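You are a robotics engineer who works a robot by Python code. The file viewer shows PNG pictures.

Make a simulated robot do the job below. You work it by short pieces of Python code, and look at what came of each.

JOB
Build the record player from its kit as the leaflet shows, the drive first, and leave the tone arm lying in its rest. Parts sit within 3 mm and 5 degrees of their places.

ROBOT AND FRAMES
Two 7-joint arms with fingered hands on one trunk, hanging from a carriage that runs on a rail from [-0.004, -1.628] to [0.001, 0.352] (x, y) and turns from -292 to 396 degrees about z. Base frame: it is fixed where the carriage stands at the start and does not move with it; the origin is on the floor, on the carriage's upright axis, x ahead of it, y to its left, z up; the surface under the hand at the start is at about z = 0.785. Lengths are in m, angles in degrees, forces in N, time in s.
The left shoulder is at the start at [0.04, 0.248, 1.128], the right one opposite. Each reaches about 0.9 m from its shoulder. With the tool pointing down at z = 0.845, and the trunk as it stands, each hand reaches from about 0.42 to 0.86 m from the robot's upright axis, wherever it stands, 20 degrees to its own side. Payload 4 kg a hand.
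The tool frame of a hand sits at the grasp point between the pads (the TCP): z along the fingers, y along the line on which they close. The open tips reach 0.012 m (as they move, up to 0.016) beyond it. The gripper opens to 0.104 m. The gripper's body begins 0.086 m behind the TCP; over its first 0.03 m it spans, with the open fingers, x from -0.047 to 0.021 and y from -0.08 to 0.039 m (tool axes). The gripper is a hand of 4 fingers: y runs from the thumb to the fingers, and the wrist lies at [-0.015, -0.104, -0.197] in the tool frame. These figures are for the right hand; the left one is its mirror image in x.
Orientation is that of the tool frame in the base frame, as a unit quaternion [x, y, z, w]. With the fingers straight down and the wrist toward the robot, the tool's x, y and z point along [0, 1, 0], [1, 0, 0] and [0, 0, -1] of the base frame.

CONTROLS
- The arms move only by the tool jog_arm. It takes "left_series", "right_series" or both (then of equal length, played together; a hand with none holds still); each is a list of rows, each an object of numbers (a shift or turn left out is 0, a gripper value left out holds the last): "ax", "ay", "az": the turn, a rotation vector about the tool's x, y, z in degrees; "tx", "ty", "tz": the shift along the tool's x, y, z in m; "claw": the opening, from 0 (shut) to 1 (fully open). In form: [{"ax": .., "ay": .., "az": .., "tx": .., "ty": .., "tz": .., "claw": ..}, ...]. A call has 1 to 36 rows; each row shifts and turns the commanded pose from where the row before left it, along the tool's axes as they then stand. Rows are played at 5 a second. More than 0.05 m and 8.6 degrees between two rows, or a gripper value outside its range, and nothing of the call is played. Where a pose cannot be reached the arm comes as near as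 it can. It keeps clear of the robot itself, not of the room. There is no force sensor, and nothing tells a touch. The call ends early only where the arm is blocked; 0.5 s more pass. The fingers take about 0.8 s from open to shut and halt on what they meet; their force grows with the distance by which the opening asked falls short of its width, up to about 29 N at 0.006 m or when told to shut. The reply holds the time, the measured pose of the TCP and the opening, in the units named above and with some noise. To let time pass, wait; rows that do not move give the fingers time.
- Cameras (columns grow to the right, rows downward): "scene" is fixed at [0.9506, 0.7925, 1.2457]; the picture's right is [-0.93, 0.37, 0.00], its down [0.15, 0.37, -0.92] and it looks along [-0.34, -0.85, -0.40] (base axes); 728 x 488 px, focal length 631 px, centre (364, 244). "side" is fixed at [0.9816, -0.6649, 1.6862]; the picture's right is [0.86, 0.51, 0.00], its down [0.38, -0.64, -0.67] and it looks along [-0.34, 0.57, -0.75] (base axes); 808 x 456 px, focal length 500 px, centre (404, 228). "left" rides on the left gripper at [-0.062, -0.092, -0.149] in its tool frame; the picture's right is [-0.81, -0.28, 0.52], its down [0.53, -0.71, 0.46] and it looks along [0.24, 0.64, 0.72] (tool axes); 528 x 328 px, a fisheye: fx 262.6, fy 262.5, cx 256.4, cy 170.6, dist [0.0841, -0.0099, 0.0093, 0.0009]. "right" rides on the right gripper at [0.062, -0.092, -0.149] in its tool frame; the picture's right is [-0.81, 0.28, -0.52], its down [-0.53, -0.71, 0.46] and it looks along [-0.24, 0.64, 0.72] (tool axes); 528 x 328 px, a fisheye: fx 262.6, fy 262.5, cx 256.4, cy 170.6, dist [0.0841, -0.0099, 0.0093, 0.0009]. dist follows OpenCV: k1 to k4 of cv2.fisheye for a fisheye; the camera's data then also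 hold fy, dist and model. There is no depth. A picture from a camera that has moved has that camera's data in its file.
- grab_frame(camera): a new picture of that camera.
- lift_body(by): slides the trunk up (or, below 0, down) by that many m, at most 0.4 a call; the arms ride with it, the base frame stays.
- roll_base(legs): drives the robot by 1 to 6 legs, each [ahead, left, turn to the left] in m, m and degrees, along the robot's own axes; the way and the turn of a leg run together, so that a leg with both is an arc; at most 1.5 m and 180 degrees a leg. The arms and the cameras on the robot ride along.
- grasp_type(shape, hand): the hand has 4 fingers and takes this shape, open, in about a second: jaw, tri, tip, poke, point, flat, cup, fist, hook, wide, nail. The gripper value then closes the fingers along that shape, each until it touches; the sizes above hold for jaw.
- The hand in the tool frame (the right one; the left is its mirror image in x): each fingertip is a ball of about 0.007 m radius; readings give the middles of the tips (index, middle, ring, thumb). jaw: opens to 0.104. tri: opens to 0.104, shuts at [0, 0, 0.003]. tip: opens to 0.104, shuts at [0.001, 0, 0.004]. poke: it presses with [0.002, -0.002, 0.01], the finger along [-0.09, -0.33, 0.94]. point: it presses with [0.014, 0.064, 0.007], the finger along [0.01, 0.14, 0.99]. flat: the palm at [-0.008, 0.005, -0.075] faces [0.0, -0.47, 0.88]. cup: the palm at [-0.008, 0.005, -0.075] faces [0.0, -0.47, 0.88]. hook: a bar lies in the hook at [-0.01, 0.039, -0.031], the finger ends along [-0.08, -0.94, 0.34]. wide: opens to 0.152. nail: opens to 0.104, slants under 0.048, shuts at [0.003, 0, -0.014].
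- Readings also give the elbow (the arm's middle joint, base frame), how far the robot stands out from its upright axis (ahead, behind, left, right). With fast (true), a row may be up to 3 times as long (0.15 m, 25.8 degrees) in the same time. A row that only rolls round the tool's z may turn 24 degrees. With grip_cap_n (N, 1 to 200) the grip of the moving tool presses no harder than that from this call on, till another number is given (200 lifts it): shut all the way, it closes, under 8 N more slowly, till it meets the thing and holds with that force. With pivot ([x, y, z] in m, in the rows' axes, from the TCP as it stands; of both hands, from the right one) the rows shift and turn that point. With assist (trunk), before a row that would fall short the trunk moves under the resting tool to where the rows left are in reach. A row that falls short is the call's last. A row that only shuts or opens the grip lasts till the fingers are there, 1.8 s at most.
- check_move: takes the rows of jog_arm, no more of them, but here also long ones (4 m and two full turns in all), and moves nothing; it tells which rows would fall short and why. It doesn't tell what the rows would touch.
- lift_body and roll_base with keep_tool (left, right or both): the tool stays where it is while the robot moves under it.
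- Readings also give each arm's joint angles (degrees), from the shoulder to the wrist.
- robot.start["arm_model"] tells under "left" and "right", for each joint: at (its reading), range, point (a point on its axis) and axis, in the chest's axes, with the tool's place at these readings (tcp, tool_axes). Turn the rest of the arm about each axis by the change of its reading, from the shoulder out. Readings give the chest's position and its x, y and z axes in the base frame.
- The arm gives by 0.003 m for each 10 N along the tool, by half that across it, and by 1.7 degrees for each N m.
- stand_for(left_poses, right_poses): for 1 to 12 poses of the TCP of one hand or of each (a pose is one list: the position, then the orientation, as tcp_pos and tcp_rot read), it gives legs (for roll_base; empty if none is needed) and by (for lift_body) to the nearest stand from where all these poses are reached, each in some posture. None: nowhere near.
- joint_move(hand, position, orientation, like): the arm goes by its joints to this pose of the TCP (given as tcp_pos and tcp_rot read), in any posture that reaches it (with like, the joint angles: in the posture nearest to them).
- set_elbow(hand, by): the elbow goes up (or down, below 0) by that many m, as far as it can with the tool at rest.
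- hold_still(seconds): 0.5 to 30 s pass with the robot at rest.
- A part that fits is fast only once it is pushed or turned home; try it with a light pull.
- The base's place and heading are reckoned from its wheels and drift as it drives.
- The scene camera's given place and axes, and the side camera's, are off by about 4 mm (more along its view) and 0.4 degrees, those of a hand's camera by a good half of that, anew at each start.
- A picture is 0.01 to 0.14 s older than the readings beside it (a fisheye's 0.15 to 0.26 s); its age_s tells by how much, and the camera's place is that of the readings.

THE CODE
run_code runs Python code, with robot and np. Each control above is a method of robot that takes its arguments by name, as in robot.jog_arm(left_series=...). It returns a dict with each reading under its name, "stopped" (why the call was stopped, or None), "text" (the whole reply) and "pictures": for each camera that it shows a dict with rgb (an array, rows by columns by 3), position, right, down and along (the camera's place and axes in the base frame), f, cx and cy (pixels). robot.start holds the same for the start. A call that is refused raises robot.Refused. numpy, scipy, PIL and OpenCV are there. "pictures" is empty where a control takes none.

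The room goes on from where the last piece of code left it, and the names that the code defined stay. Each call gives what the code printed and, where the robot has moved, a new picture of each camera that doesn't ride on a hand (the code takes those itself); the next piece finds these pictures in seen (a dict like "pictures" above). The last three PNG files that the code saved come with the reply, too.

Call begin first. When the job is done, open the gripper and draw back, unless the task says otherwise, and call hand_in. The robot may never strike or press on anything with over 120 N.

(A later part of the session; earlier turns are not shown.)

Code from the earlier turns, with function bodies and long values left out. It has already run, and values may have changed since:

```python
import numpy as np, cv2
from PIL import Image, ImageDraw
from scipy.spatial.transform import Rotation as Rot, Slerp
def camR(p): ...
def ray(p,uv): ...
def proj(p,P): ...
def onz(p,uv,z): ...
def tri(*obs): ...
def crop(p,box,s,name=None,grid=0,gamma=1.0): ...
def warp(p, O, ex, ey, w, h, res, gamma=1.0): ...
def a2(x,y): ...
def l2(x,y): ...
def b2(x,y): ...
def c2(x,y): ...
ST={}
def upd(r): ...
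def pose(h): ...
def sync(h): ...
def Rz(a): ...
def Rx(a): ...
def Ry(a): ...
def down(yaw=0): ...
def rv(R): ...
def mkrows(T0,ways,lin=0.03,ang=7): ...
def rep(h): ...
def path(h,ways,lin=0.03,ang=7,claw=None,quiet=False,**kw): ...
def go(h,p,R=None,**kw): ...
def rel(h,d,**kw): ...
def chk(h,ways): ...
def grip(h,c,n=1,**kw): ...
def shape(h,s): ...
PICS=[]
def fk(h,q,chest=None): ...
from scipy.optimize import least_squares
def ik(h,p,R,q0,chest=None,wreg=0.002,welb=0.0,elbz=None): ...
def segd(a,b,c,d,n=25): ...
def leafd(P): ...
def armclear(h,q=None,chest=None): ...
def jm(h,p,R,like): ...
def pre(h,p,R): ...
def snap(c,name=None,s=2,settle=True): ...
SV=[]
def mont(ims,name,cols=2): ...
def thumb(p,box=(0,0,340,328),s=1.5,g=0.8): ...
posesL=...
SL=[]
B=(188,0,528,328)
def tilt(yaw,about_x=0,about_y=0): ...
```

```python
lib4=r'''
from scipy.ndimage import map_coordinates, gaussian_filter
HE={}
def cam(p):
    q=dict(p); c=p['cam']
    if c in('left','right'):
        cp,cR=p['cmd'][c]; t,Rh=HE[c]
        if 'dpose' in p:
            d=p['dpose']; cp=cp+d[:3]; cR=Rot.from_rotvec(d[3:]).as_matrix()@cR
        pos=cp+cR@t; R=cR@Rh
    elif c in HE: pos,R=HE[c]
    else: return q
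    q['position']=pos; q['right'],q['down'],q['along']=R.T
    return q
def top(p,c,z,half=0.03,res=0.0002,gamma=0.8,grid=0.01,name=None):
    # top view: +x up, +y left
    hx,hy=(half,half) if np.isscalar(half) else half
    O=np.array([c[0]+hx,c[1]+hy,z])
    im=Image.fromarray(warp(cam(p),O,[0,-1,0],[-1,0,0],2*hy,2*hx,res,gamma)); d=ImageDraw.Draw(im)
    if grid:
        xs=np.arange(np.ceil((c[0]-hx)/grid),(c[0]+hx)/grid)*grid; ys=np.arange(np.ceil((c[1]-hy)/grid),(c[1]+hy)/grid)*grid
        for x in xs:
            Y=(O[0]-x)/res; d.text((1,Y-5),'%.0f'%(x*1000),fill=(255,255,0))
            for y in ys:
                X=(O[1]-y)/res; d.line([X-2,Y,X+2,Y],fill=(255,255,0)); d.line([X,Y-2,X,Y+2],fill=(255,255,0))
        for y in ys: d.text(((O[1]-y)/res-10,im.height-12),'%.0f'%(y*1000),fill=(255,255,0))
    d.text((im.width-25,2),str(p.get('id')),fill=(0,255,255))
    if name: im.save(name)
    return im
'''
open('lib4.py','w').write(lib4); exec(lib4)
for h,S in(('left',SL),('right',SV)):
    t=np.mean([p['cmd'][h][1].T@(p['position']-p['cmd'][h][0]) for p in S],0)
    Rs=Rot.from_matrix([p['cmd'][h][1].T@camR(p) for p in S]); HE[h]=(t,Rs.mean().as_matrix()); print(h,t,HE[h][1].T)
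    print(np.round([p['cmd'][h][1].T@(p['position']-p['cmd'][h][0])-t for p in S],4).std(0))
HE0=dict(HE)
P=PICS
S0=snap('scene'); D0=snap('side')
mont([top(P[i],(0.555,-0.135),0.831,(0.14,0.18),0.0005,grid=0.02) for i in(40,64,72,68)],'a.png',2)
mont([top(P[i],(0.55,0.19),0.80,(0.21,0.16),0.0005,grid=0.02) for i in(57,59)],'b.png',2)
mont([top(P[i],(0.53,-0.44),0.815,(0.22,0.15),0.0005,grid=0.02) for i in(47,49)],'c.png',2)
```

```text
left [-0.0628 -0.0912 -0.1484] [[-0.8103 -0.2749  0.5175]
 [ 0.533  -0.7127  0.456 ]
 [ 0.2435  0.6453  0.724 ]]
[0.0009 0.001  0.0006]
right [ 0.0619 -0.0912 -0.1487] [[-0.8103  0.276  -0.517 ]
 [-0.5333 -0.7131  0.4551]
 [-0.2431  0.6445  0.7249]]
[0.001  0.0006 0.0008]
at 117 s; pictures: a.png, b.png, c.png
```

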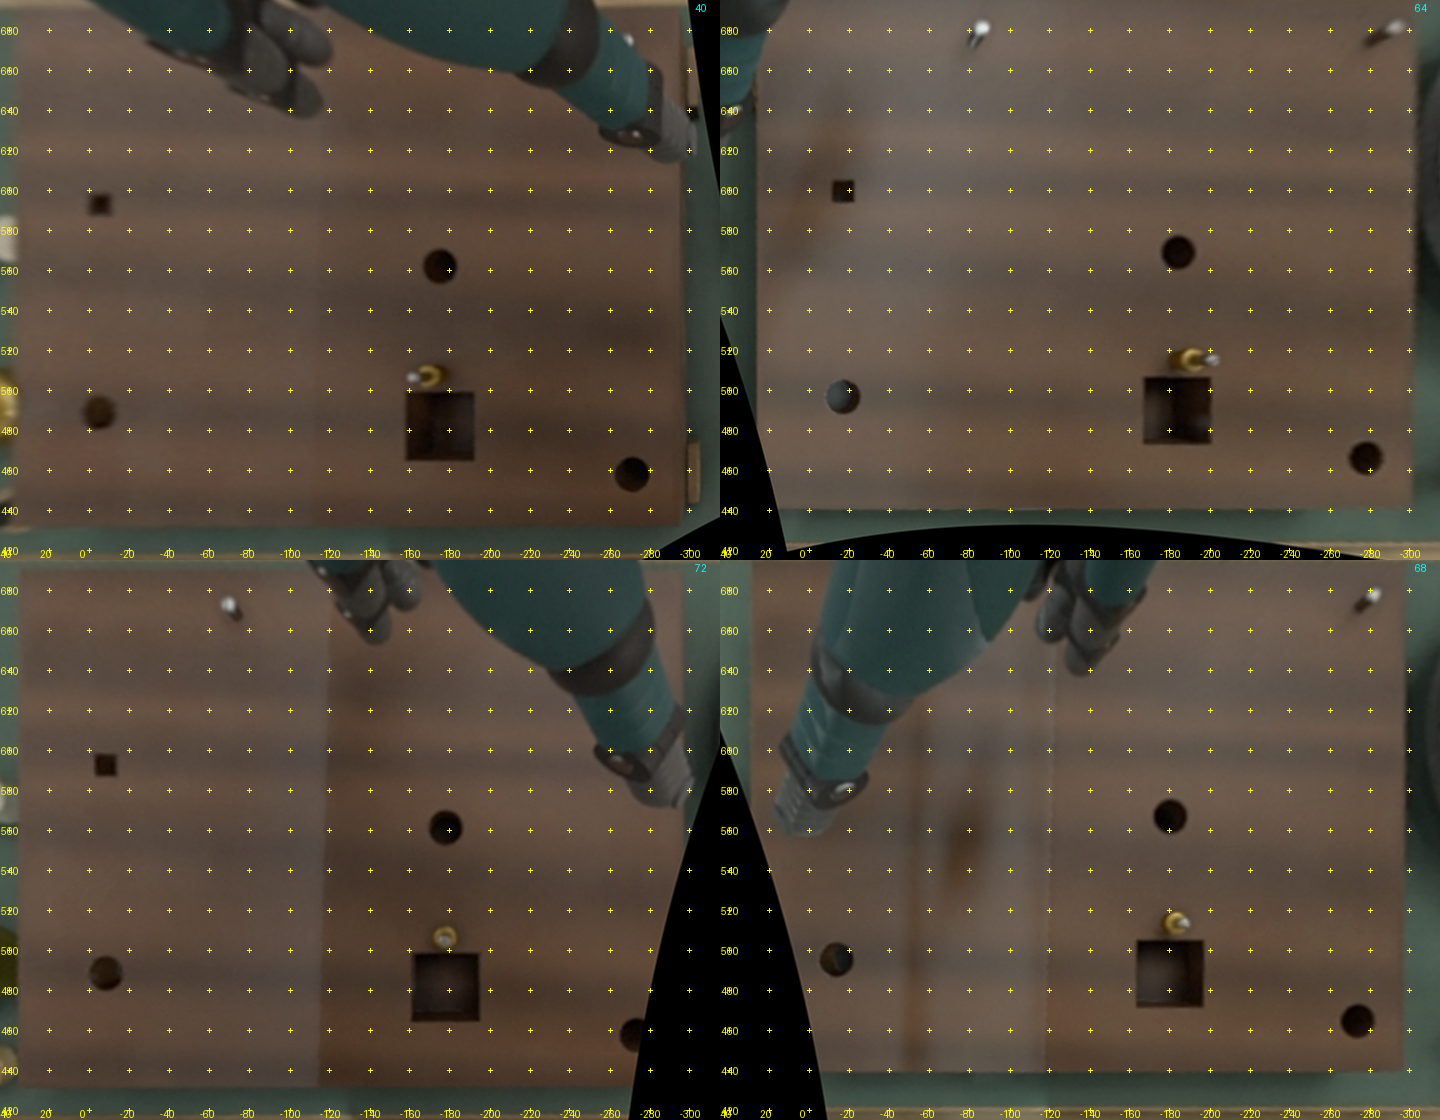

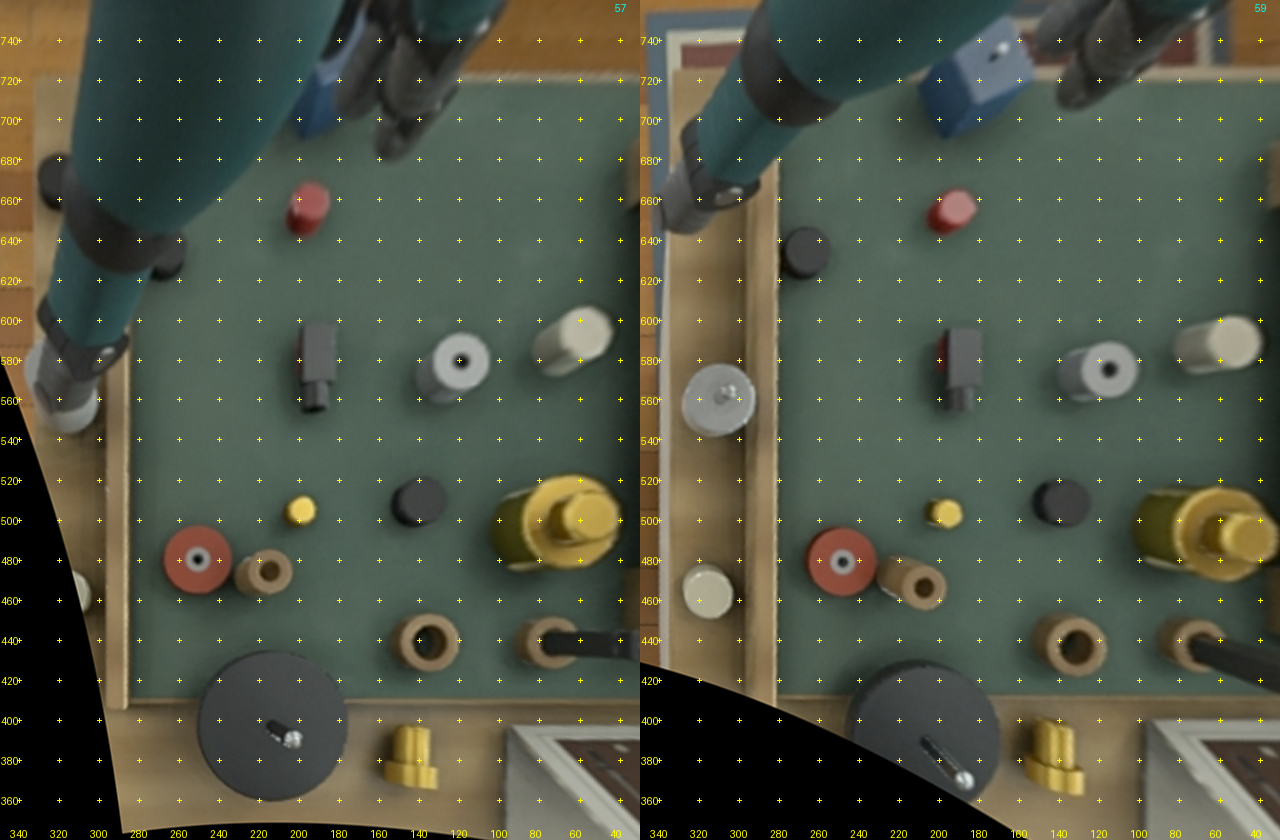

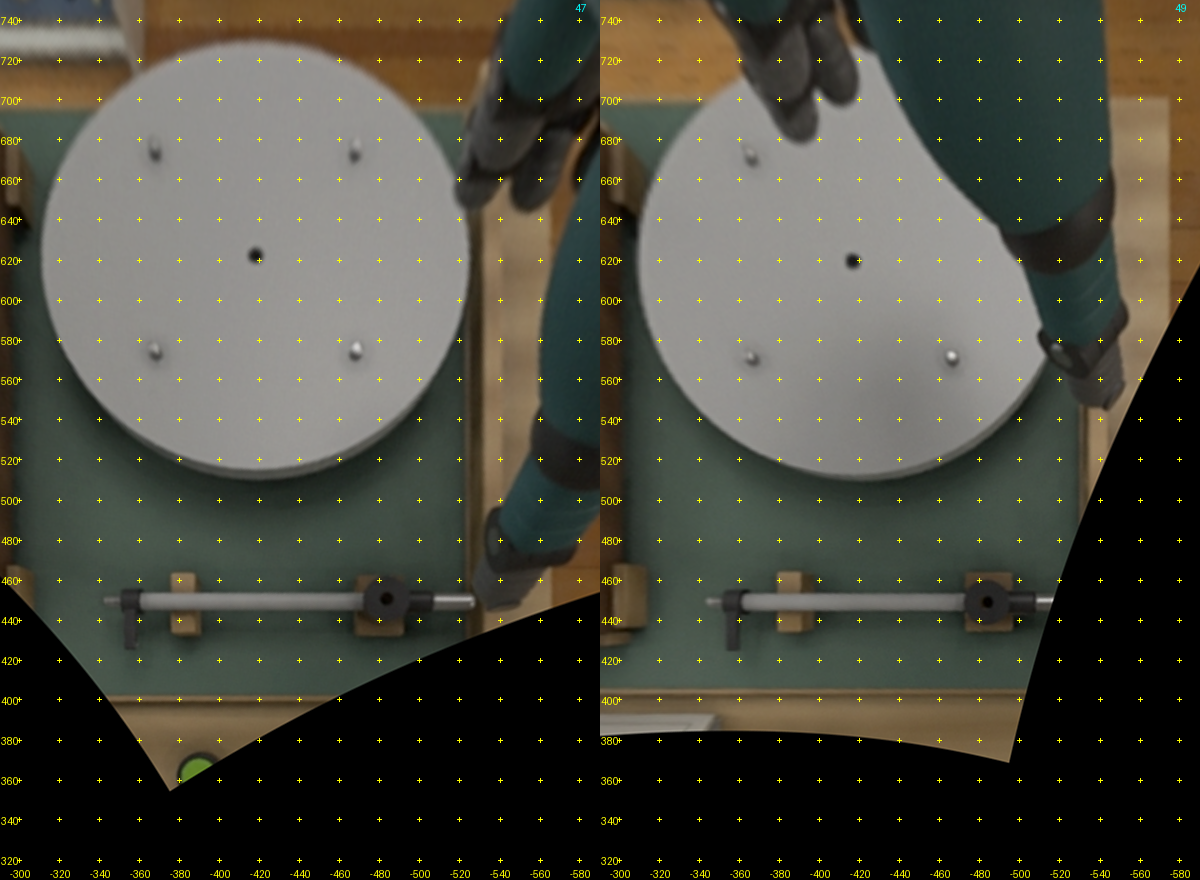

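```python
lib5=r'''
import scipy.ndimage as ndi
def fimg(p):
    if '_f' not in p:
        p['_f']=np.stack([gaussian_filter(p['rgb'][...,k].astype(np.float32),0.5) for k in range(3)],0)
    return p['_f']
def circ(c,r,n=36,R=None,a0=0,a1=360):
    a=np.radians(np.linspace(a0,a1,n,endpoint=(a1-a0)<360)); 
    L=np.stack([np.cos(a),np.sin(a),0*a],1); T=np.stack([-np.sin(a),np.cos(a),0*a],1)
    if R is not None: L=L@R.T; T=T@R.T
    return np.asarray(c)+r*L,T
def seg(a,b,n=8,m=0.12):
    a=np.asarray(a,float); b=np.asarray(b,float); s=np.linspace(m,1-m,n)[:,None]
    return a+s*(b-a),np.tile((b-a)/np.linalg.norm(b-a),(n,1))
def cat(L): return np.concatenate([l[0] for l in L]),np.concatenate([l[1] for l in L])
def rect(c,w,h,yaw=0,n=6,m=0.2):
    C=np.asarray(c)+np.array([[w,h,0],[-w,h,0],[-w,-h,0],[w,-h,0]])/2@Rz(yaw).T
    return cat([seg(C[i],C[(i+1)%4],n,m) for i in range(4)])
def edges(p,q,P,T,rng=3.0,sign=0,thr=4,mask=None):
    uv=proj(q,P); t=proj(q,P+T*1e-4)-uv; t/=np.linalg.norm(t,axis=1,keepdims=True)+1e-12
    n=np.stack([t[:,1],-t[:,0]],1)
    s=np.arange(-rng-0.5,rng+0.501,0.25)
    F=fimg(p); H,W=F.shape[1:]
    prof=0
    for o in(-0.7,0,0.7):
        X=uv[:,None,:]+s[None,:,None]*n[:,None,:]+o*t[:,None,:]
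        prof=prof+np.stack([map_coordinates(F[k],[X[...,1],X[...,0]],order=1,mode='nearest') for k in range(3)],-1)/3
    G=prof[:,4:]-prof[:,:-4]; ss=s[2:-2]
    g=np.linalg.norm(G,axis=2)/np.sqrt(3)
    if np.any(sign): g=g*(np.sign(G.sum(2))*np.reshape(sign,(-1,1))>=0)
    i=np.argmax(g*np.exp(-0.5*(ss/(1.5*rng))**2),1); ok=(i>0)&(i<len(ss)-1)
    ar=np.arange(len(i)); gm=g[ar,i]
    w=np.clip(g-0.7*gm[:,None],0,None)*(np.abs(ss[None]-ss[i][:,None])<=1.5)
    off=(w*ss).sum(1)/(w.sum(1)+1e-9)
    ok&=(gm>thr)&(uv[:,0]>rng+1)&(uv[:,0]<W-rng-2)&(uv[:,1]>rng+1)&(uv[:,1]<H-rng-2)
    ok&=((P-q['position'])@q['along']>0)
    if mask is not None:
        ok&=~mask[np.clip(uv[:,1].astype(int),0,H-1),np.clip(uv[:,0].astype(int),0,W-1)]
    return uv+off[:,None]*n,n,ok,gm
'''
open('lib5.py','w').write(lib5); exec(lib5)
MASK={}
for h,S in(('left',SL),('right',SV)):
    A=np.array([p['rgb'] for p in S]).astype(np.float32)
    m=np.zeros((328,528),np.uint8)
    poly=np.array([(250,160),(285,118),(312,98),(345,98),(400,125),(470,140),(528,130),(528,328),(410,328),(405,305),(350,250),(305,290),(265,305),(225,328),(204,320),(208,285),(252,240),(265,205),(280,188),(258,180)])
    if h=='left': poly=np.stack([513-poly[:,0],poly[:,1]],1); poly[poly<0]=0
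    cv2.fillPoly(m,[poly.astype(np.int32)],1); MASK[h]=ndi.binary_dilation(m,iterations=4)
F0={'brg':(0.565,-0.179,0.835,0.0085),'lamp':(0.461,-0.273,0.835,0.0085),'pil':(0.492,-0.012,0.835,0.0085),'sq':(0.595,-0.012,0.835,0.0062),'plat':(0.620,-0.417,0.82,0.004)}
def blob(p,c,r,half=0.02):
    q=cam(p); uv=proj(q,np.array(c)); H,W=p['rgb'].shape[:2]
    if not(12<uv[0]<W-12 and 12<uv[1]<H-12): return
    if p['cam'] in MASK and ndi.binary_dilation(MASK[p['cam']],iterations=8)[int(uv[1]),int(uv[0])]: return
    res=0.0002; O=np.array([c[0]+half,c[1]+half,c[2]])
    a=warp(q,O,[0,-1,0],[-1,0,0],2*half,2*half,res).astype(float).mean(2)
    bg=np.median(a); b=a<bg*0.68
    lab,n=ndi.label(b); best=None
    for k in range(1,n+1):
        m=ndi.binary_fill_holes(lab==k); ar=m.sum()*res*res
        if 0.7<ar/(np.pi*r*r)<1.3 and not(m[0].any() or m[-1].any() or m[:,0].any() or m[:,-1].any()):
            yy,xx=ndi.center_of_mass(m); best=O+np.array([-(yy+.5)*res,-(xx+.5)*res,0])
    if best is not None: return proj(q,best)
OB=[]
ALL=SV+SL+[S0,D0]
for p in ALL:
    for k,f in F0.items():
        uv=blob(p,f[:3],f[3])
        if uv is not None: OB.append((p,k,uv))
print(len(OB),[(o[0]['id'],o[1]) for o in OB])
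keys=list(F0)
def sethe(x):
    for i,h in enumerate(('left','right')):
        HE[h]=(HE0[h][0]+x[6*i:6*i+3],Rot.from_rotvec(x[6*i+3:6*i+6]).as_matrix()@HE0[h][1])
OBH=[o for o in OB if o[0]['cam'] in('left','right')]
def f(x):
    sethe(x); X=x[12:].reshape(-1,3)
    e=[proj(cam(p),X[keys.index(k)])-uv for p,k,uv in OBH]
    return np.r_[np.concatenate(e),x[:12]/np.tile([.003]*3+[.005]*3,2)*0.3]
s=least_squares(f,np.r_[np.zeros(12),np.array([F0[k][:3] for k in keys]).ravel()],loss='soft_l1',f_scale=0.5,x_scale=1e-3)
print(s.x[:12]*1000,s.x[12:].reshape(-1,3)); e=f(s.x)[:-12].reshape(-1,2); print(np.sqrt((e**2).mean()))
for o,ee in zip(OBH,e): print(o[0]['id'],o[1],np.round(ee,2),end='; ')
```

```text
93 [(38, 'pil'), (39, 'brg'), (39, 'pil'), (39, 'sq'), (40, 'brg'), (40, 'lamp'), (40, 'pil'), (40, 'sq'), (41, 'lamp'), (41, 'pil'), (42, 'brg'), (42, 'lamp'), (42, 'pil'), (42, 'sq'), (43, 'pil'), (43, 'sq'), (44, 'brg'), (44, 'sq'), (45, 'brg'), (45, 'lamp'), (46, 'plat'), (47, 'plat'), (48, 'plat'), (49, 'brg'), (49, 'lamp'), (49, 'plat'), (50, 'brg'), (50, 'lamp'), (50, 'sq'), (51, 'plat'), (52, 'brg'), (52, 'lamp'), (52, 'pil'), (52, 'sq'), (52, 'plat'), (72, 'brg'), (72, 'pil'), (72, 'sq'), (73, 'brg'), (73, 'pil'), (73, 'sq'), (74, 'brg'), (74, 'pil'), (74, 'sq'), (75, 'brg'), (75, 'pil'), (75, 'sq'), (54, 'sq'), (55, 'sq'), (56, 'sq'), (57, 'pil'), (57, 'sq'), (58, 'brg'), (58, 'pil'), (58, 'sq'), (59, 'sq'), (60, 'pil'), (60, 'sq'), (61, 'brg'), (61, 'pil'), (61, 'sq'), (62, 'brg'), (62, 'lamp'), (62, 'pil'), (63, 'brg'), (63, 'pil'), (63, 'sq'), (64, 'brg'), (64, 'lamp'), (64, 'pil'), (64, 'sq'), (65, 'brg'), (65, 'lamp'), (66, 'brg'), (66, 'plat'), (67, 'brg'), (67, 'lamp'), (68, 'brg'), (68, 'lamp'), (68, 'pil'), (69, 'brg'), (69, 'lamp'), (70, 'brg'), (70, 'lamp'),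 (71, 'brg'), (71, 'lamp'), (76, 'brg'), (76, 'pil'), (76, 'sq'), (77, 'brg'), (77, 'pil'), (77, 'sq'), (77, 'plat')]
[-2.0941 -1.6341 -2.2326  3.1521 -0.2875  2.2267 -1.7275  1.7574  2.1518 -1.2305 -2.3285  2.3189] [[ 0.5628 -0.1793  0.8384]
 [ 0.4625 -0.2712  0.8385]
 [ 0.4929 -0.0161  0.8385]
 [ 0.5933 -0.0163  0.839 ]
 [ 0.6121 -0.4225  0.8282]]
0.4691565150483481
38 pil [-0.26 -0.06]; 39 brg [ 0.17 -0.09]; 39 pil [ 0.19 -0.17]; 39 sq [ 0.63 -0.23]; 40 brg [-0.19 -0.02]; 40 lamp [-0.68 -0.49]; 40 pil [-0.21  0.13]; 40 sq [ 0.1  -0.08]; 41 lamp [0.03 0.24]; 41 pil [-0.21  1.22]; 42 brg [ 0.99 -0.41]; 42 lamp [ 0.83 -0.94]; 42 pil [ 0.6  -0.27]; 42 sq [ 0.76 -0.21]; 43 pil [ 0.35 -0.15]; 43 sq [ 0.64 -0.06]; 44 brg [-0.02  0.68]; 44 sq [-0.6   0.86]; 45 brg [-0.91  0.75]; 45 lamp [-0.41  0.84]; 46 plat [-1.46 -0.02]; 47 plat [0.69 0.03]; 48 plat [-0.23 -0.52]; 49 brg [-0.04  0.56]; 49 lamp [-0.21  0.1 ]; 49 plat [-0.25  0.45]; 50 brg [-0.1   0.17]; 50 lamp [-0.21  0.25]; 50 sq [-0.08 -0.57]; 51 plat [-0.04  0.72]; 52 brg [0.25 0.02]; 52 lamp [-0.15  0.16]; 52 pil [-0.06 -0.27]; 52 sq [ 0.18 -0.43]; 52 plat [ 0.16 -0.21]; 72 brg [0.44 0.35]; 72 pil [0.12 0.11]; 72 sq [0.36 0.27]; 73 brg [ 0.5  -0.22]; 73 pil [ 0.54 -0.01]; 73 sq [0.57 0.32]; 74 brg [-0.24 -0.12]; 74 pil [-0.98  0.18]; 74 sq [-0.84 -0.05]; 75 brg [-0.65 -0.82]; 75 pil [-0.24 -0.44]; 75 sq [-0.2  -0.21]; 54 sq [-0.09  0.11]; 55 sq [-0.64  0.13]; 56 sq [0.49 1.06]; 57 pil [-0.19  0.44]; 57 sq [-0.05  0.52]; 58 brg [-0.48  0.13]; 58 pil [-0.17  0.04]; 58 sq [-0.29  0.09]; 59 sq [0.07 0.86]; 60 pil [ 0.78 -0.25]; 60 sq [ 0.45 -0.32]; 61 brg [-0.49  0.73]; 61 pil [-0.59  0.46]; 61 sq [-0.86  0.18]; 62 brg [ 0.16 -0.35]; 62 lamp [ 0.34 -0.69]; 62 pil [ 0.24 -0.23]; 63 brg [ 0.25 -0.15]; 63 pil [ 0.23 -0.18]; 63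 sq [ 0.2  -0.38]; 64 brg [0.7  0.09]; 64 lamp [ 0.53 -0.18]; 64 pil [0.09 0.8 ]; 64 sq [ 0.94 -0.52]; 65 brg [-0.13  0.32]; 65 lamp [-0.36  0.66]; 66 brg [ 0.11 -0.37]; 66 plat [ 0.44 -0.22]; 67 brg [ 0.25 -0.4 ]; 67 lamp [-0.22 -0.32]; 68 brg [-0.2  -0.37]; 68 lamp [-0.28 -0.48]; 68 pil [ 0.01 -0.96]; 69 brg [-0.25  0.89]; 69 lamp [-0.45  1.07]; 70 brg [-0.37 -0.25]; 70 lamp [-1.01  0.08]; 71 brg [ 0.24 -0.02]; 71 lamp [ 0.45 -0.02];
at 117 s; pictures: none, as the robot has not moved
```

```python
sethe(s.x)
mont([top(P[i],(0.55,0.19),0.805,(0.20,0.15),0.0004,grid=0.02) for i in(57,60)],'a.png',2)
mont([top(P[i],(0.55,0.19),0.805,(0.20,0.15),0.0004,grid=0.02) for i in(53,55)],'b.png',2)
mont([top(P[i],(0.43,-0.44),0.815,(0.10,0.11),0.0003,grid=0.02) for i in(50,51,47,49)],'c.png',2)
```

```text
at 117 s; pictures: a.png, b.png, c.png
```

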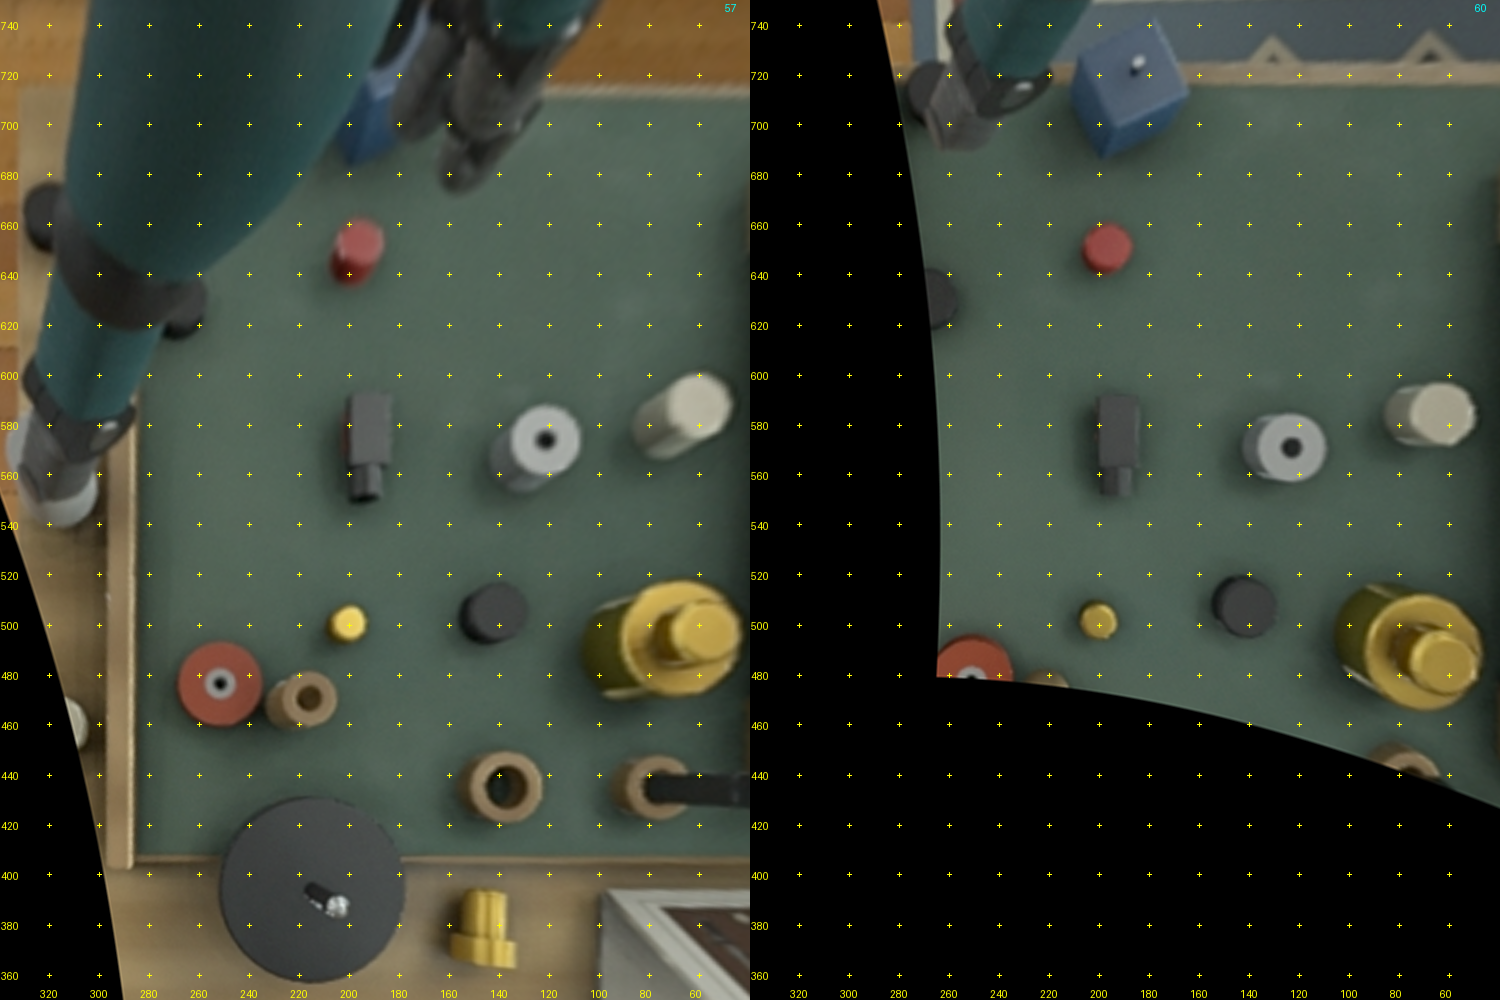

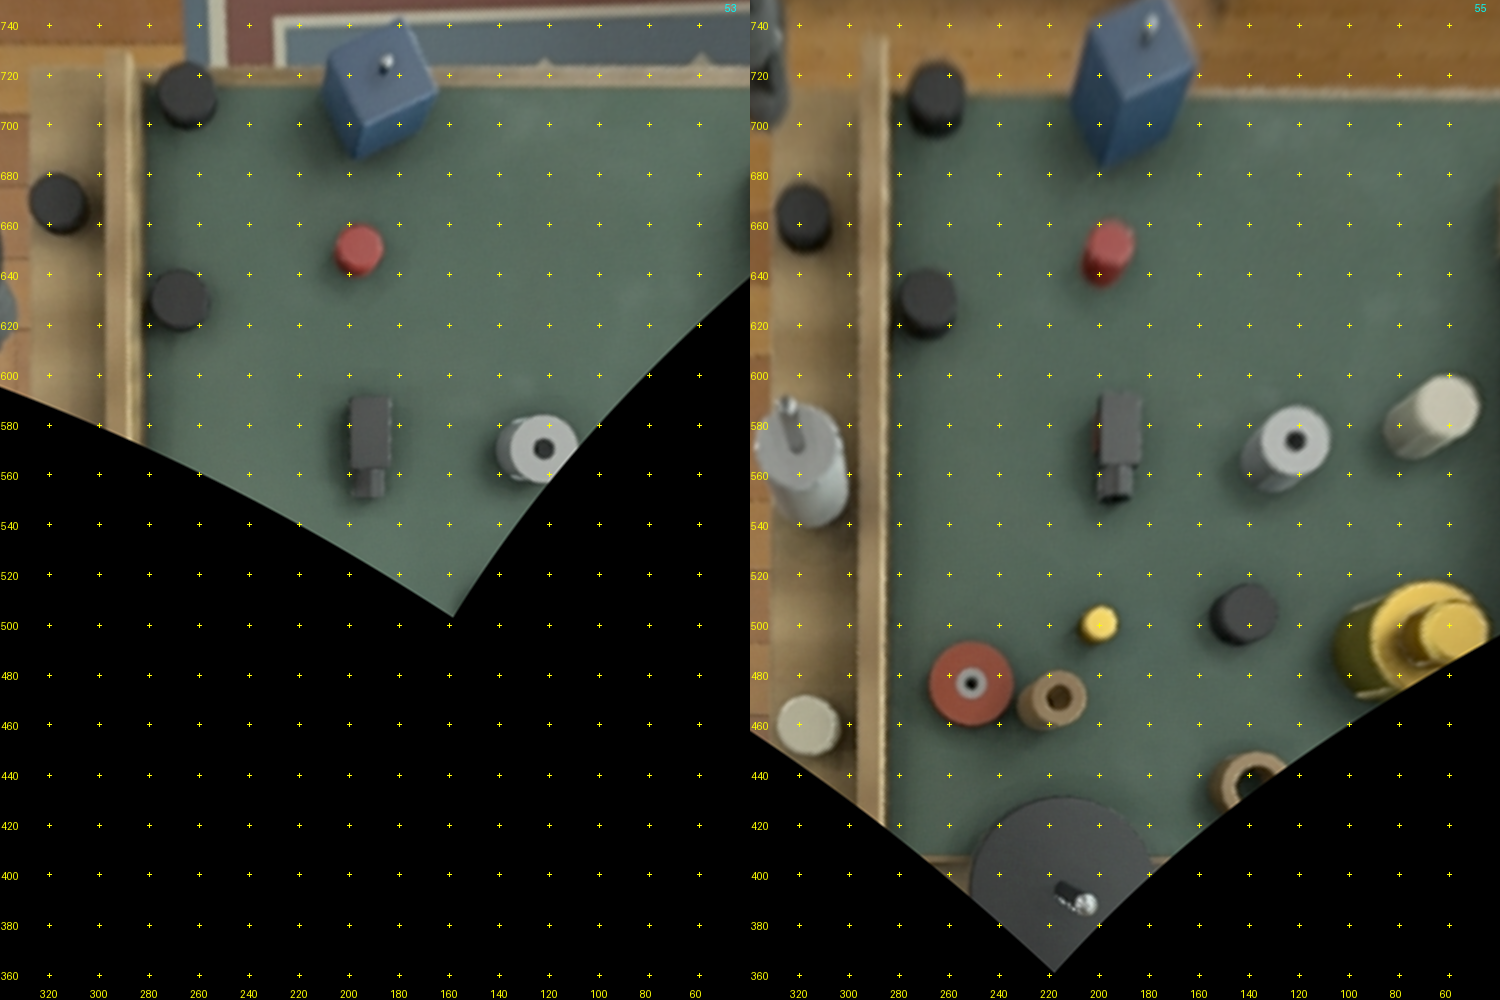

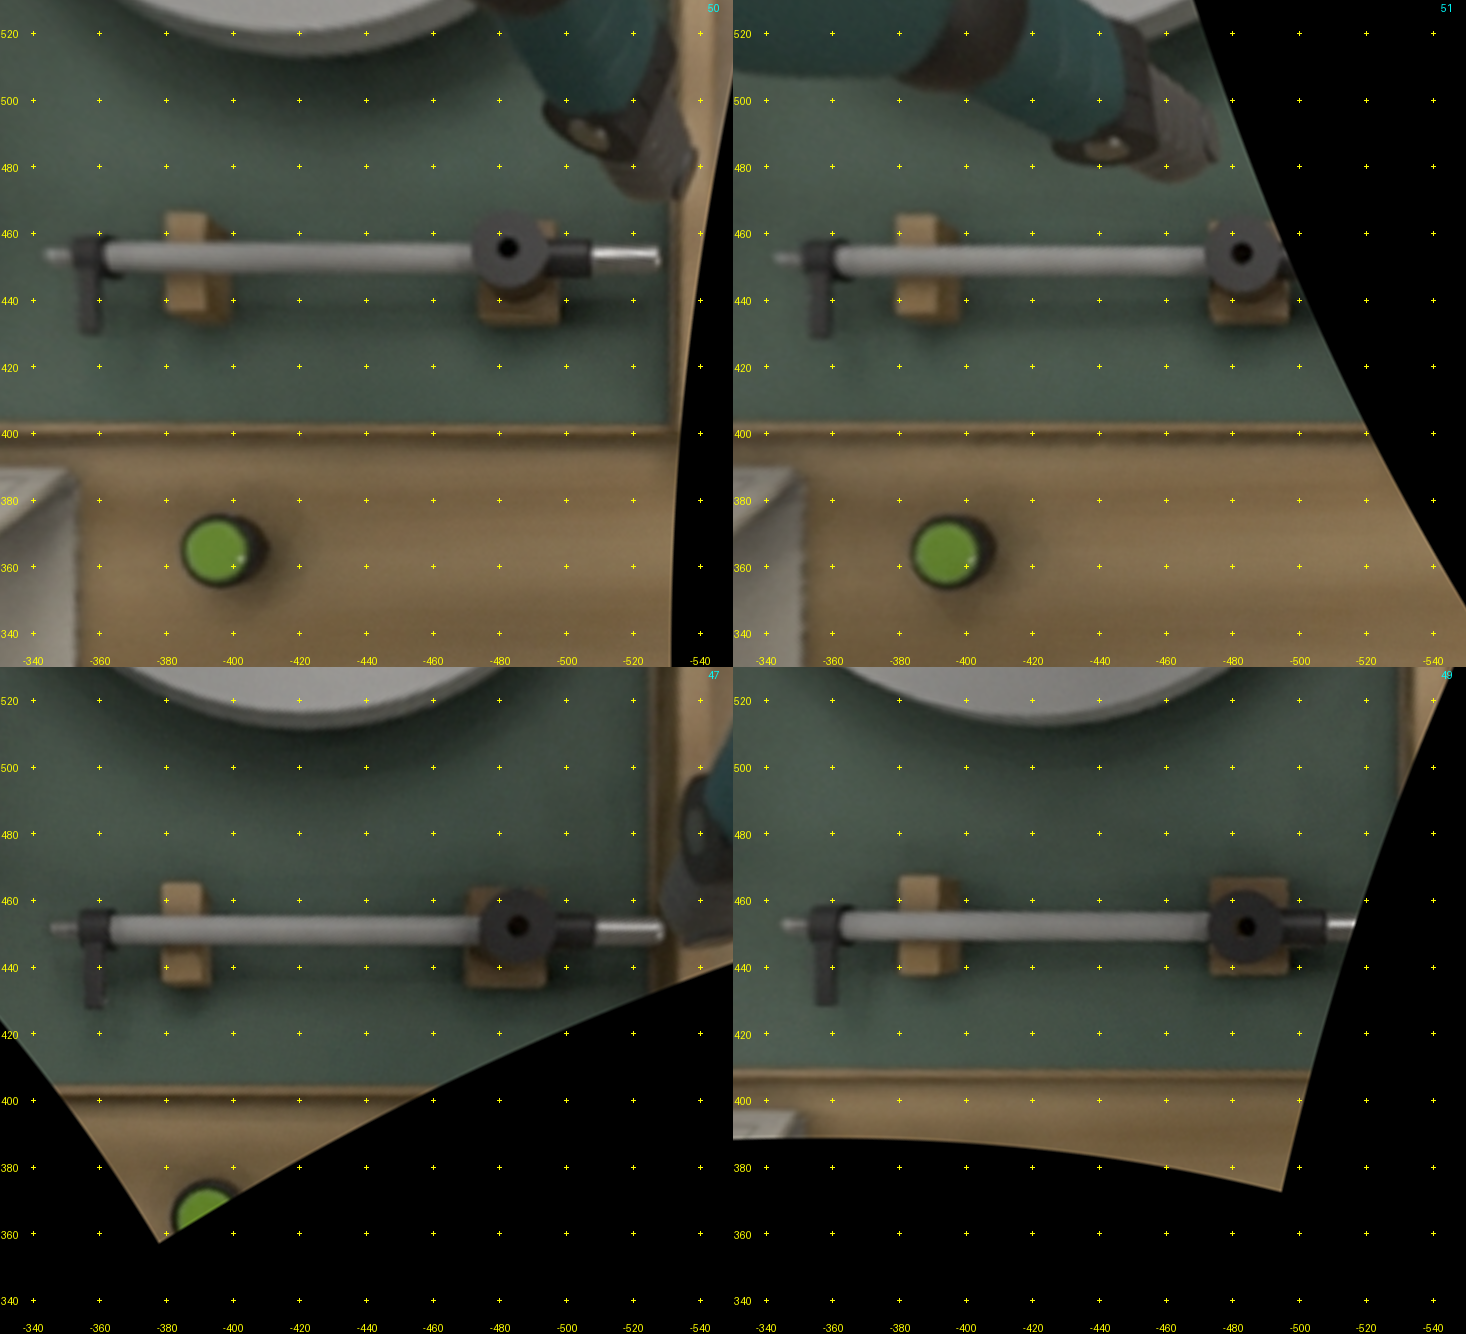

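```python
lib6=r'''
def basis(a):
    a=np.asarray(a,float); a=a/np.linalg.norm(a); u=np.cross(a,[0,1,0] if abs(a[1])<0.9 else [1,0,0]); u/=np.linalg.norm(u); 
    return np.stack([u,np.cross(a,u),a],1)
def cyl(ct,r,h,C,axis=(0,0,1),topm='full',bot=True,sides=True,n=24,srange=(0.15,0.85)):
    # ct: centre of the top; extends h along -axis. C camera position
    B=basis(axis); ct=np.asarray(ct,float); d=B.T@(C-ct); a=np.degrees(np.arctan2(d[1],d[0])); L=[]
    s=np.degrees(np.arccos(min(1,r/max(np.hypot(d[0],d[1]),r*1.001))))
    if topm=='full': L.append(circ(ct,r,n,B,a,a+360))
    elif topm=='far': L.append(circ(ct,r,n//2,B,a+s+5,a+360-s-5))
    elif topm=='near': L.append(circ(ct,r,n//2,B,a-s+5,a+s-5))
    if bot: L.append(circ(ct-B[:,2]*h,r,n//2,B,a-s*0.9,a+s*0.9))
    if sides:
        for sg in(1,-1):
            o=ct+r*(B@np.array([np.cos(np.radians(a+sg*s)),np.sin(np.radians(a+sg*s)),0]))
            L.append(seg(o-B[:,2]*h*srange[0],o-B[:,2]*h*srange[1],6,0))
    return cat(L)
class Feat:
    def __init__(s,name,x,fn,sig=None,sign=0,pics=None,rng=None):
        s.name=name; s.x=np.array(x,float); s.x0=s.x.copy(); s.fn=fn; s.sig=np.array(sig if sig is not None else [0.01]*len(x),float); s.sign=sign; s.pics=pics
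def pert(q,d):
    q=dict(q); R=Rot.from_rotvec(d[3:]).as_matrix()
    q['position']=q['position']+d[:3]
    for k in('right','down','along'): q[k]=R@q[k]
    return q
def bundle(feats,pics,rngs=(3,2,1.5,1.2),he=False,dpose=False,dsig=(0.0005,0.0015),minfrac=0.5,usemask=True,sigpx=0.35,verbose=True,store=True,thr=4):
    off={}; n=0
    for f in feats: off[f.name]=n; n+=len(f.x)
    cams=sorted({p['cam'] for p in pics})
    if he:
        for c in cams: off['he'+c]=n; n+=6
    if dpose:
        for p in pics:
            if p['cam'] in('left','right'):
                off[p['id']]=n; n+=6; p.setdefault('dpose',np.zeros(6))
    def heapply(c,d):
        t,R=HE[c]; return (t+d[:3],Rot.from_rotvec(d[3:]).as_matrix()@R)
    for rng in rngs:
        obs=[]
        for p in pics:
            q=cam(p)
            for f in feats:
                if f.pics is not None and p['id'] not in f.pics: continue
                Pp,T=f.fn(f.x,q['position'])
                tg,nn,ok,gm=edges(p,q,Pp,T,rng,f.sign,thr=thr,mask=(p.get('mask') if 'mask' in p else MASK.get(p['cam'])) if usemask else None)
                if ok.mean()>=minfrac:
                    uv=proj(q,Pp); sp=np.median(np.linalg.norm(np.diff(uv,axis=0),axis=1))
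                    obs.append((p,f,tg[ok],nn[ok],ok,min(1,np.sqrt(sp/2.5))))
        for it in range(2):
            H=np.zeros((n,n)); g=np.zeros(n); allr={}
            qc={}
            for p,f,tg,nn,ok,w0 in obs:
                if p['id'] not in qc:
                    q=cam(p); L=[]; c=p['cam']
                    if he:
                        for k in range(6):
                            d=np.zeros(6); d[k]=1e-5; sv=HE[c]; HE[c]=heapply(c,d); L.append((off['he'+c]+k,cam(p))); HE[c]=sv
                    if dpose and p['id'] in off:
                        for k in range(6):
                            p['dpose'][k]+=1e-5; L.append((off[p['id']]+k,cam(p))); p['dpose'][k]-=1e-5
                    qc[p['id']]=(q,L)
                q,L=qc[p['id']]
                Pp=f.fn(f.x,q['position'])[0][ok]
                res=lambda q_,P_:((proj(q_,P_)-tg)*nn).sum(1)
                r0=res(q,Pp); J=[]; I=[]
                for k in range(len(f.x)):
                    x=f.x.copy(); x[k]+=1e-5; J.append((res(q,f.fn(x,q['position'])[0][ok])-r0)/1e-5); I.append(off[f.name]+k)
                for i,q_ in L: J.append((res(q_,Pp)-r0)/1e-5); I.append(i)
                J=np.array(J).T; w=w0**2/(1+(r0/(0.3*rng))**2)/sigpx**2
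                H[np.ix_(I,I)]+=J.T@(J*w[:,None]); g[I]+=J.T@(w*r0); allr.setdefault(f.name,[]).append(r0)
            for f in feats:
                I=np.arange(len(f.x))+off[f.name]; H[I,I]+=1/f.sig**2; g[I]+=(f.x-f.x0)/f.sig**2
            if he:
                for c in cams: I=np.arange(6)+off['he'+c]; H[I,I]+=1/0.01**2
            if dpose:
                sg=np.repeat(dsig,3)
                for p in pics:
                    if p['id'] in off: I=np.arange(6)+off[p['id']]; H[I,I]+=1/sg**2; g[I]+=p['dpose']/sg**2
            dx=-np.linalg.solve(H,g)
            for f in feats: f.x=f.x+dx[off[f.name]:off[f.name]+len(f.x)]
            if he:
                for c in cams: HE[c]=heapply(c,dx[off['he'+c]:off['he'+c]+6])
            if dpose:
                for p in pics:
                    if p['id'] in off: p['dpose']=p['dpose']+dx[off[p['id']]:off[p['id']]+6]
    Cv=np.sqrt(np.diag(np.linalg.inv(H)))
    if verbose:
        for f in feats:
            rr=allr.get(f.name,[np.zeros(1)])
            print('%-8s'%f.name,np.round(f.x*1000,2),'+-',np.round(Cv[off[f.name]:off[f.name]+len(f.x)]*1000,2),'views',len(allr.get(f.name,[])),'mad %.2f'%np.median(np.abs(np.concatenate(rr))))
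        if he:
            for c in cams: print(c,HE[c][0]*1000,Cv[off['he'+c]:off['he'+c]+6]*1000)
    return obs
def show(p,feats,c=None,half=30,s=8,gamma=0.8,pts=None):
    q=cam(p); U=[proj(q,f.fn(f.x,q['position'])[0]) for f in feats]
    cc=proj(q,c) if c is not None else U[0].mean(0)
    x0,y0=int(cc[0]-half),int(cc[1]-half)
    im=crop(p,(x0,y0,x0+2*half,y0+2*half),s,gamma=gamma); d=ImageDraw.Draw(im)
    cols=[(255,0,255),(0,255,255),(0,255,0),(255,255,0)]
    if pts is not None: U.append(proj(q,np.atleast_2d(pts)))
    for k,uv in enumerate(U):
        for u,v in uv:
            X,Y=(u-x0+.5)*s,(v-y0+.5)*s; d.ellipse([X-1,Y-1,X+1,Y+1],fill=cols[k%4])
    d.text((2,2),'%s %d,%d'%(p.get('id'),x0,y0),fill=(255,255,0))
    return im
fcirc=lambda x,C:circ(x[:3],x[3],24)
fbig=lambda x,C:circ(x[:3],x[3],90)
fcyl=lambda x,C:cyl(x[:3],x[3],x[4],C)
frect=lambda x,C:rect(x[:3],x[3],x[4],np.degrees(x[5]))
'''
open('lib6.py','w').write(lib6); exec(lib6)
for p,c in((S0,'scene'),(D0,'side')): HE[c]=(p['position'].copy(),camR(p))
# first align the fixed cameras on a few points
pts={'scene':[],'side':[]}
X5=s.x[12:].reshape(-1,3)
for p,k,uv in OB:
    if p['cam'] in pts: pts[p['cam']].append((X5[keys.index(k)],uv))
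for X,sc,sd in [([0.4765,0.2515,0.8035],c2(912,461),b2(525,270)),([0.570,0.126,0.8115],c2(463,311),b2(578,540))]:
    pts['scene'].append((np.array(X),np.array(sc))); pts['side'].append((np.array(X),np.array(sd)))
for p in(S0,D0):
    c=p['cam']; q=cam(p)
    ss=least_squares(lambda d:np.r_[np.concatenate([proj(pert(q,d),X)-uv for X,uv in pts[c]])/0.4,d[:3]/0.004,d[3:]/0.007],np.zeros(6),x_scale=1e-3)
    q=pert(q,ss.x); HE[c]=(q['position'],camR(q)); print(c,ss.x*1000,np.round(ss.fun[:-6]*.4,1))
FE={}
def add(*a,**k): f=Feat(*a,**k); FE[f.name]=f; return f
add('brg',[0.5628,-0.1793,0.8385,0.008],fcirc); add('lamp',[0.4625,-0.2712,0.8385,0.008],fcirc); add('pil',[0.4929,-0.0161,0.8385,0.008],fcirc)
add('sq',[0.5933,-0.0163,0.8385,0.011,0.011,0],frect,sig=[.01]*5+[.05]); add('mot',[0.4855,-0.179,0.8385,0.033,0.033,0],frect,sig=[.01]*5+[.05])
add('plinth',[0.5625,-0.135,0.8385,0.25,0.32,0],lambda x,C:rect(x[:3],x[3],x[4],np.degrees(x[5]),20,0.05),sig=[.01]*5+[.05])
add('plath',[0.6121,-0.4225,0.8282,0.0035],fcirc); add('plat',[0.6121,-0.4225,0.8282,0.1],fbig)
add('idler',[0.4765,0.2515,0.8035,0.0165],fcirc); add('idhub',[0.4765,0.2515,0.8035,0.006],fcirc)
add('cwtop',[0.570,0.126,0.8115,0.013],fcirc); add('cwhole',[0.570,0.126,0.8115,0.0035],fcirc)
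add('lampg',[0.3635,-0.3975,0.819,0.009],fcirc)
obs=bundle(list(FE.values()),ALL,rngs=(4,3,2,1.5,1.2),he=True,dpose=True,minfrac=0.35)
D=np.array([p['dpose'] for p in SV+SL]); print(np.round(D*1000,2)); print(D.std(0)*1000)
```

```text
scene [-0.7626  2.4366  3.7901 -3.4698  0.0702  7.862 ] [-0.2  0.1 -0.1  0.1 -0.  -0.   0.1  0.3  0.2 -0.5]
side [-0.7031  0.6783  0.6633  0.4036  0.3603 -4.5972] [-0.1  0.1  0.   0.  -0.  -0.1 -0.  -0.1 -0.   0.2  0.2 -0.2]
brg      [ 562.58 -178.99  838.68    8.19] +- [0.17 0.17 0.47 0.02] views 28 mad 0.11
lamp     [ 462.19 -270.82  838.53    8.19] +- [0.18 0.18 0.47 0.02] views 21 mad 0.13
pil      [493.14 -15.84 838.63   8.14] +- [0.18 0.19 0.47 0.03] views 24 mad 0.15
sq       [593.06 -16.04 838.71  10.6   10.39  -2.41] +- [ 0.19  0.2   0.47  0.09  0.11 15.87] views 24 mad 0.11
mot      [ 485.75 -178.71  838.48   33.09   33.15   -5.3 ] +- [0.17 0.17 0.47 0.05 0.05 2.34] views 29 mad 0.13
plinth   [ 562.75 -134.    838.43  249.99  319.9    -3.22] +- [0.17 0.17 0.47 0.14 0.17 0.52] views 29 mad 0.12
plath    [ 611.9  -422.44  828.52    3.39] +- [0.24 0.24 0.49 0.06] views 17 mad 0.16
plat     [ 611.8  -422.44  828.62  100.4 ] +- [0.22 0.23 0.47 0.06] views 18 mad 0.08
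idler    [477.02 251.25 803.93  16.55] +- [0.25 0.26 0.5  0.04] views 13 mad 0.13
idhub    [477.01 251.29 804.17   2.35] +- [0.27 0.28 0.56 0.07] views 11 mad 0.11
cwtop    [570.52 125.86 810.84  13.1 ] +- [0.21 0.22 0.48 0.03] views 18 mad 0.08
cwhole   [570.55 125.87 810.88   3.9 ] +- [0.22 0.23 0.49 0.05] views 18 mad 0.11
lampg    [ 364.26 -395.88  816.72    8.69] +- [0.27 0.32 0.62 0.06] views 5 mad 0.15
left [ -63.8792  -92.1501 -149.7428] [0.2421 0.2378 0.49   0.4912 0.5031 0.5748]
right [  61.0407  -88.7375 -146.8903] [0.2218 0.2132 0.4896 0.4991 0.5285 0.5976]
scene [ 949.8213  793.8204 1247.7729] [0.9281 0.6208 1.0019 0.4891 0.7824 0.7427]
side [ 980.3204 -663.8834 1688.384 ] [1.5173 0.9369 1.4379 0.9909 1.7574 0.7241]
[[ 0.06  0.23 -0.04  0.66 -0.18  0.68]
 [ 0.21  0.02  0.4   1.02 -1.05 -1.82]
 [-0.37  0.02  0.17  1.03  0.03 -1.11]
 [ 0.23  0.5  -0.71 -1.89  0.22 -2.47]
 [ 0.7   0.27  0.24  1.49 -1.33 -0.7 ]
 [ 0.59 -0.14  0.25 -0.69 -0.82  0.52]
 [-0.43 -0.39 -0.5  -0.    0.44  2.81]
 [-0.85  0.08  0.07  0.04  1.23  3.47]
 [-0.06  1.05 -0.28  1.17  0.06  0.57]
 [ 0.26 -0.53  0.36 -0.52 -1.17 -0.71]
 [ 0.28  0.57  0.23 -0.2   0.33 -0.18]
 [-0.33 -0.46  0.18  0.99  2.12 -0.22]
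 [-0.51 -0.51  0.08  2.69 -1.86  0.47]
 [ 0.24 -0.39 -0.32 -3.69 -0.7  -1.19]
 [ 0.11  0.1   0.03  3.28 -0.48  1.39]
 [ 0.19 -0.3   0.5  -1.02  1.08 -1.02]
 [ 0.39  0.18  0.21 -2.16  1.38 -2.88]
 [-0.25  0.45 -0.16  1.04  0.3   2.66]
 [-0.09  0.76 -0.54  0.5  -0.49 -0.64]
 [ 0.02  0.34 -0.19  0.62 -0.18 -0.23]
 [-0.05 -0.22 -0.19  0.27 -0.08 -0.5 ]
 [-0.02 -0.12 -0.29  0.34  0.35  1.81]
 [-0.89  0.4  -0.34  0.49  0.8  -1.27]
 [ 0.35 -0.35 -0.4   0.79  1.87  1.88]
 [-0.04  0.58  0.49 -2.54 -0.86  2.15]
 [ 0.47 -0.11 -0.29  2.05  0.47  0.16]
 [-0.48 -0.06  0.35 -0.71  1.18 -1.14]
 [ 0.91 -0.46  0.37  1.14 -1.5   1.64]
 [-0.14  0.18  0.53 -2.92 -1.9  -1.33]
 [-0.06 -0.29  0.08 -0.84  0.08 -0.9 ]
 [-0.64 -0.3  -0.21 -0.21  1.69 -0.55]
 [-0.03 -0.11 -0.39  2.36 -0.38  0.83]
 [ 0.13 -0.31  0.04 -1.58 -0.54 -1.65]
 [-0.21 -0.3   0.17 -1.7   0.43  1.9 ]
 [ 0.1  -0.32  0.26 -1.98 -0.16 -0.66]
 [ 0.35  0.14 -0.72  1.67 -0.47  0.77]
 [-0.19 -0.19  0.56  0.34 -0.91  0.69]
 [ 0.06 -0.03 -0.03 -0.63  0.9  -2.87]]
[0.3875 0.3767 0.3446 1.5518 0.9841 1.5395]
at 117 s; pictures: none, as the robot has not moved
```

```python
import pickle
pickle.dump(HE,open('HE.pkl','wb'))
LV=SL[:11]+[S0]
def addc(n,x,**k):
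    sig=k.pop('sig',[.003,.003,.003,.002,.003]); return add(n,x,fcyl,sig=sig,**k)
G=[addc('pulley',[0.5005,0.2005,0.806,0.007,0.010]),addc('cap',[0.650,0.1965,0.808,0.009,0.013]),addc('pad1',[0.505,0.141,0.803,0.012,0.008]),addc('pad2',[0.630,0.268,0.803,0.012,0.008]),addc('pad3',[0.711,0.265,0.803,0.012,0.008]),addc('pad4',[0.667,0.317,0.794,0.012,0.009]),
 addc('knob1',[0.583,0.068,0.813,0.012,0.018]),addc('knob2',[0.460,0.317,0.803,0.012,0.018]),addc('cw',[0.5705,0.1259,0.811,0.013,0.016]),addc('idl',[0.477,0.2513,0.804,0.0165,0.008]),addc('ring',[0.435,0.138,0.807,0.014,0.012]),addc('tube',[0.468,0.221,0.824,0.010,0.029]),
 addc('clamp',[0.492,0.079,0.820,0.021,0.025]),add('clampk',[0.492,0.079,0.832,0.011,0.010],lambda x,C:cyl(x[:3],x[3],x[4],C,bot=False),sig=[.003]*4+[1e-5]),addc('pillar',[0.555,0.315,0.840,0.015,0.038]),addc('fly',[0.397,0.219,0.824,0.035,0.009])]
obs=bundle(G,LV,rngs=(3,2.5,2,1.5,1.2),minfrac=0.4)
def best(f,pics,k=2):
    c=f.x[:3]; L=[]
    for p in pics:
        q=cam(p); uv=proj(q,c); H,W=p['rgb'].shape[:2]
        if 20<uv[0]<W-20 and 20<uv[1]<H-20 and not(p['cam'] in MASK and MASK[p['cam']][int(uv[1]),int(uv[0])]):
            L.append((np.linalg.norm(q['position']-c)/q['f'],p))
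    return [p for _,p in sorted(L,key=lambda t:t[0])[:k]]
mont([show(S0,[f],half=24 if f.name!='fly' else 36,s=6 if f.name!='fly' else 4) for f in G],'a.png',5)
mont([show(best(f,SL[:11],3)[-1],[f],half=24 if f.name!='fly' else 48,s=6 if f.name!='fly' else 3) for f in G],'b.png',5)
```

```text
pulley   [500.98 199.85 805.     6.28   0.97] +- [0.04 0.05 0.16 0.03 0.26] views 9 mad 0.26
cap      [650.78 196.44 806.11   8.67  11.15] +- [0.06 0.04 0.12 0.04 0.18] views 10 mad 0.20
pad1     [505.58 140.15 803.75  12.12   8.11] +- [0.03 0.04 0.12 0.03 0.18] views 10 mad 0.20
pad2     [630.98 267.85 804.1   11.31  10.02] +- [0.08 0.07 0.15 0.05 0.32] views 5 mad 0.28
pad3     [714.1  265.19 803.77  11.61   8.79] +- [0.08 0.07 0.11 0.06 0.2 ] views 6 mad 0.22
pad4     [673.17 320.09 792.29  11.99   5.06] +- [0.1  0.08 0.21 0.06 0.36] views 4 mad 0.27
knob1    [583.29  67.92 812.31  11.99  16.88] +- [0.04 0.05 0.1  0.03 0.15] views 9 mad 0.14
knob2    [460.62 317.41 802.03  11.86  16.26] +- [0.05 0.04 0.15 0.03 0.27] views 4 mad 0.23
cw       [570.52 125.82 810.81  13.07  15.17] +- [0.03 0.04 0.1  0.02 0.16] views 9 mad 0.10
idl      [477.02 251.19 803.86  16.57   0.08] +- [0.03 0.03 0.11 0.02 0.19] views 7 mad 0.08
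ring     [435.67 137.99 806.59  13.9   12.19] +- [0.03 0.05 0.12 0.03 0.19] views 8 mad 0.18
tube     [469.03 221.07 823.96   9.97  29.31] +- [0.03 0.04 0.11 0.03 0.31] views 7 mad 0.18
clamp    [492.52  79.13 818.13  21.26  24.57] +- [0.03 0.06 0.12 0.03 0.17] views 11 mad 0.35
clampk   [492.56  79.03 831.15   9.87  10.  ] +- [0.03 0.05 0.11 0.03 0.01] views 11 mad 0.28
pillar   [554.25 315.7  838.34  15.06  33.33] +- [0.05 0.05 0.12 0.04 0.22] views 4 mad 0.19
fly      [397.25 219.15 822.3   34.37   9.84] +- [0.05 0.08 0.16 0.05 0.23] views 5 mad 0.27
at 117 s; pictures: a.png, b.png
```

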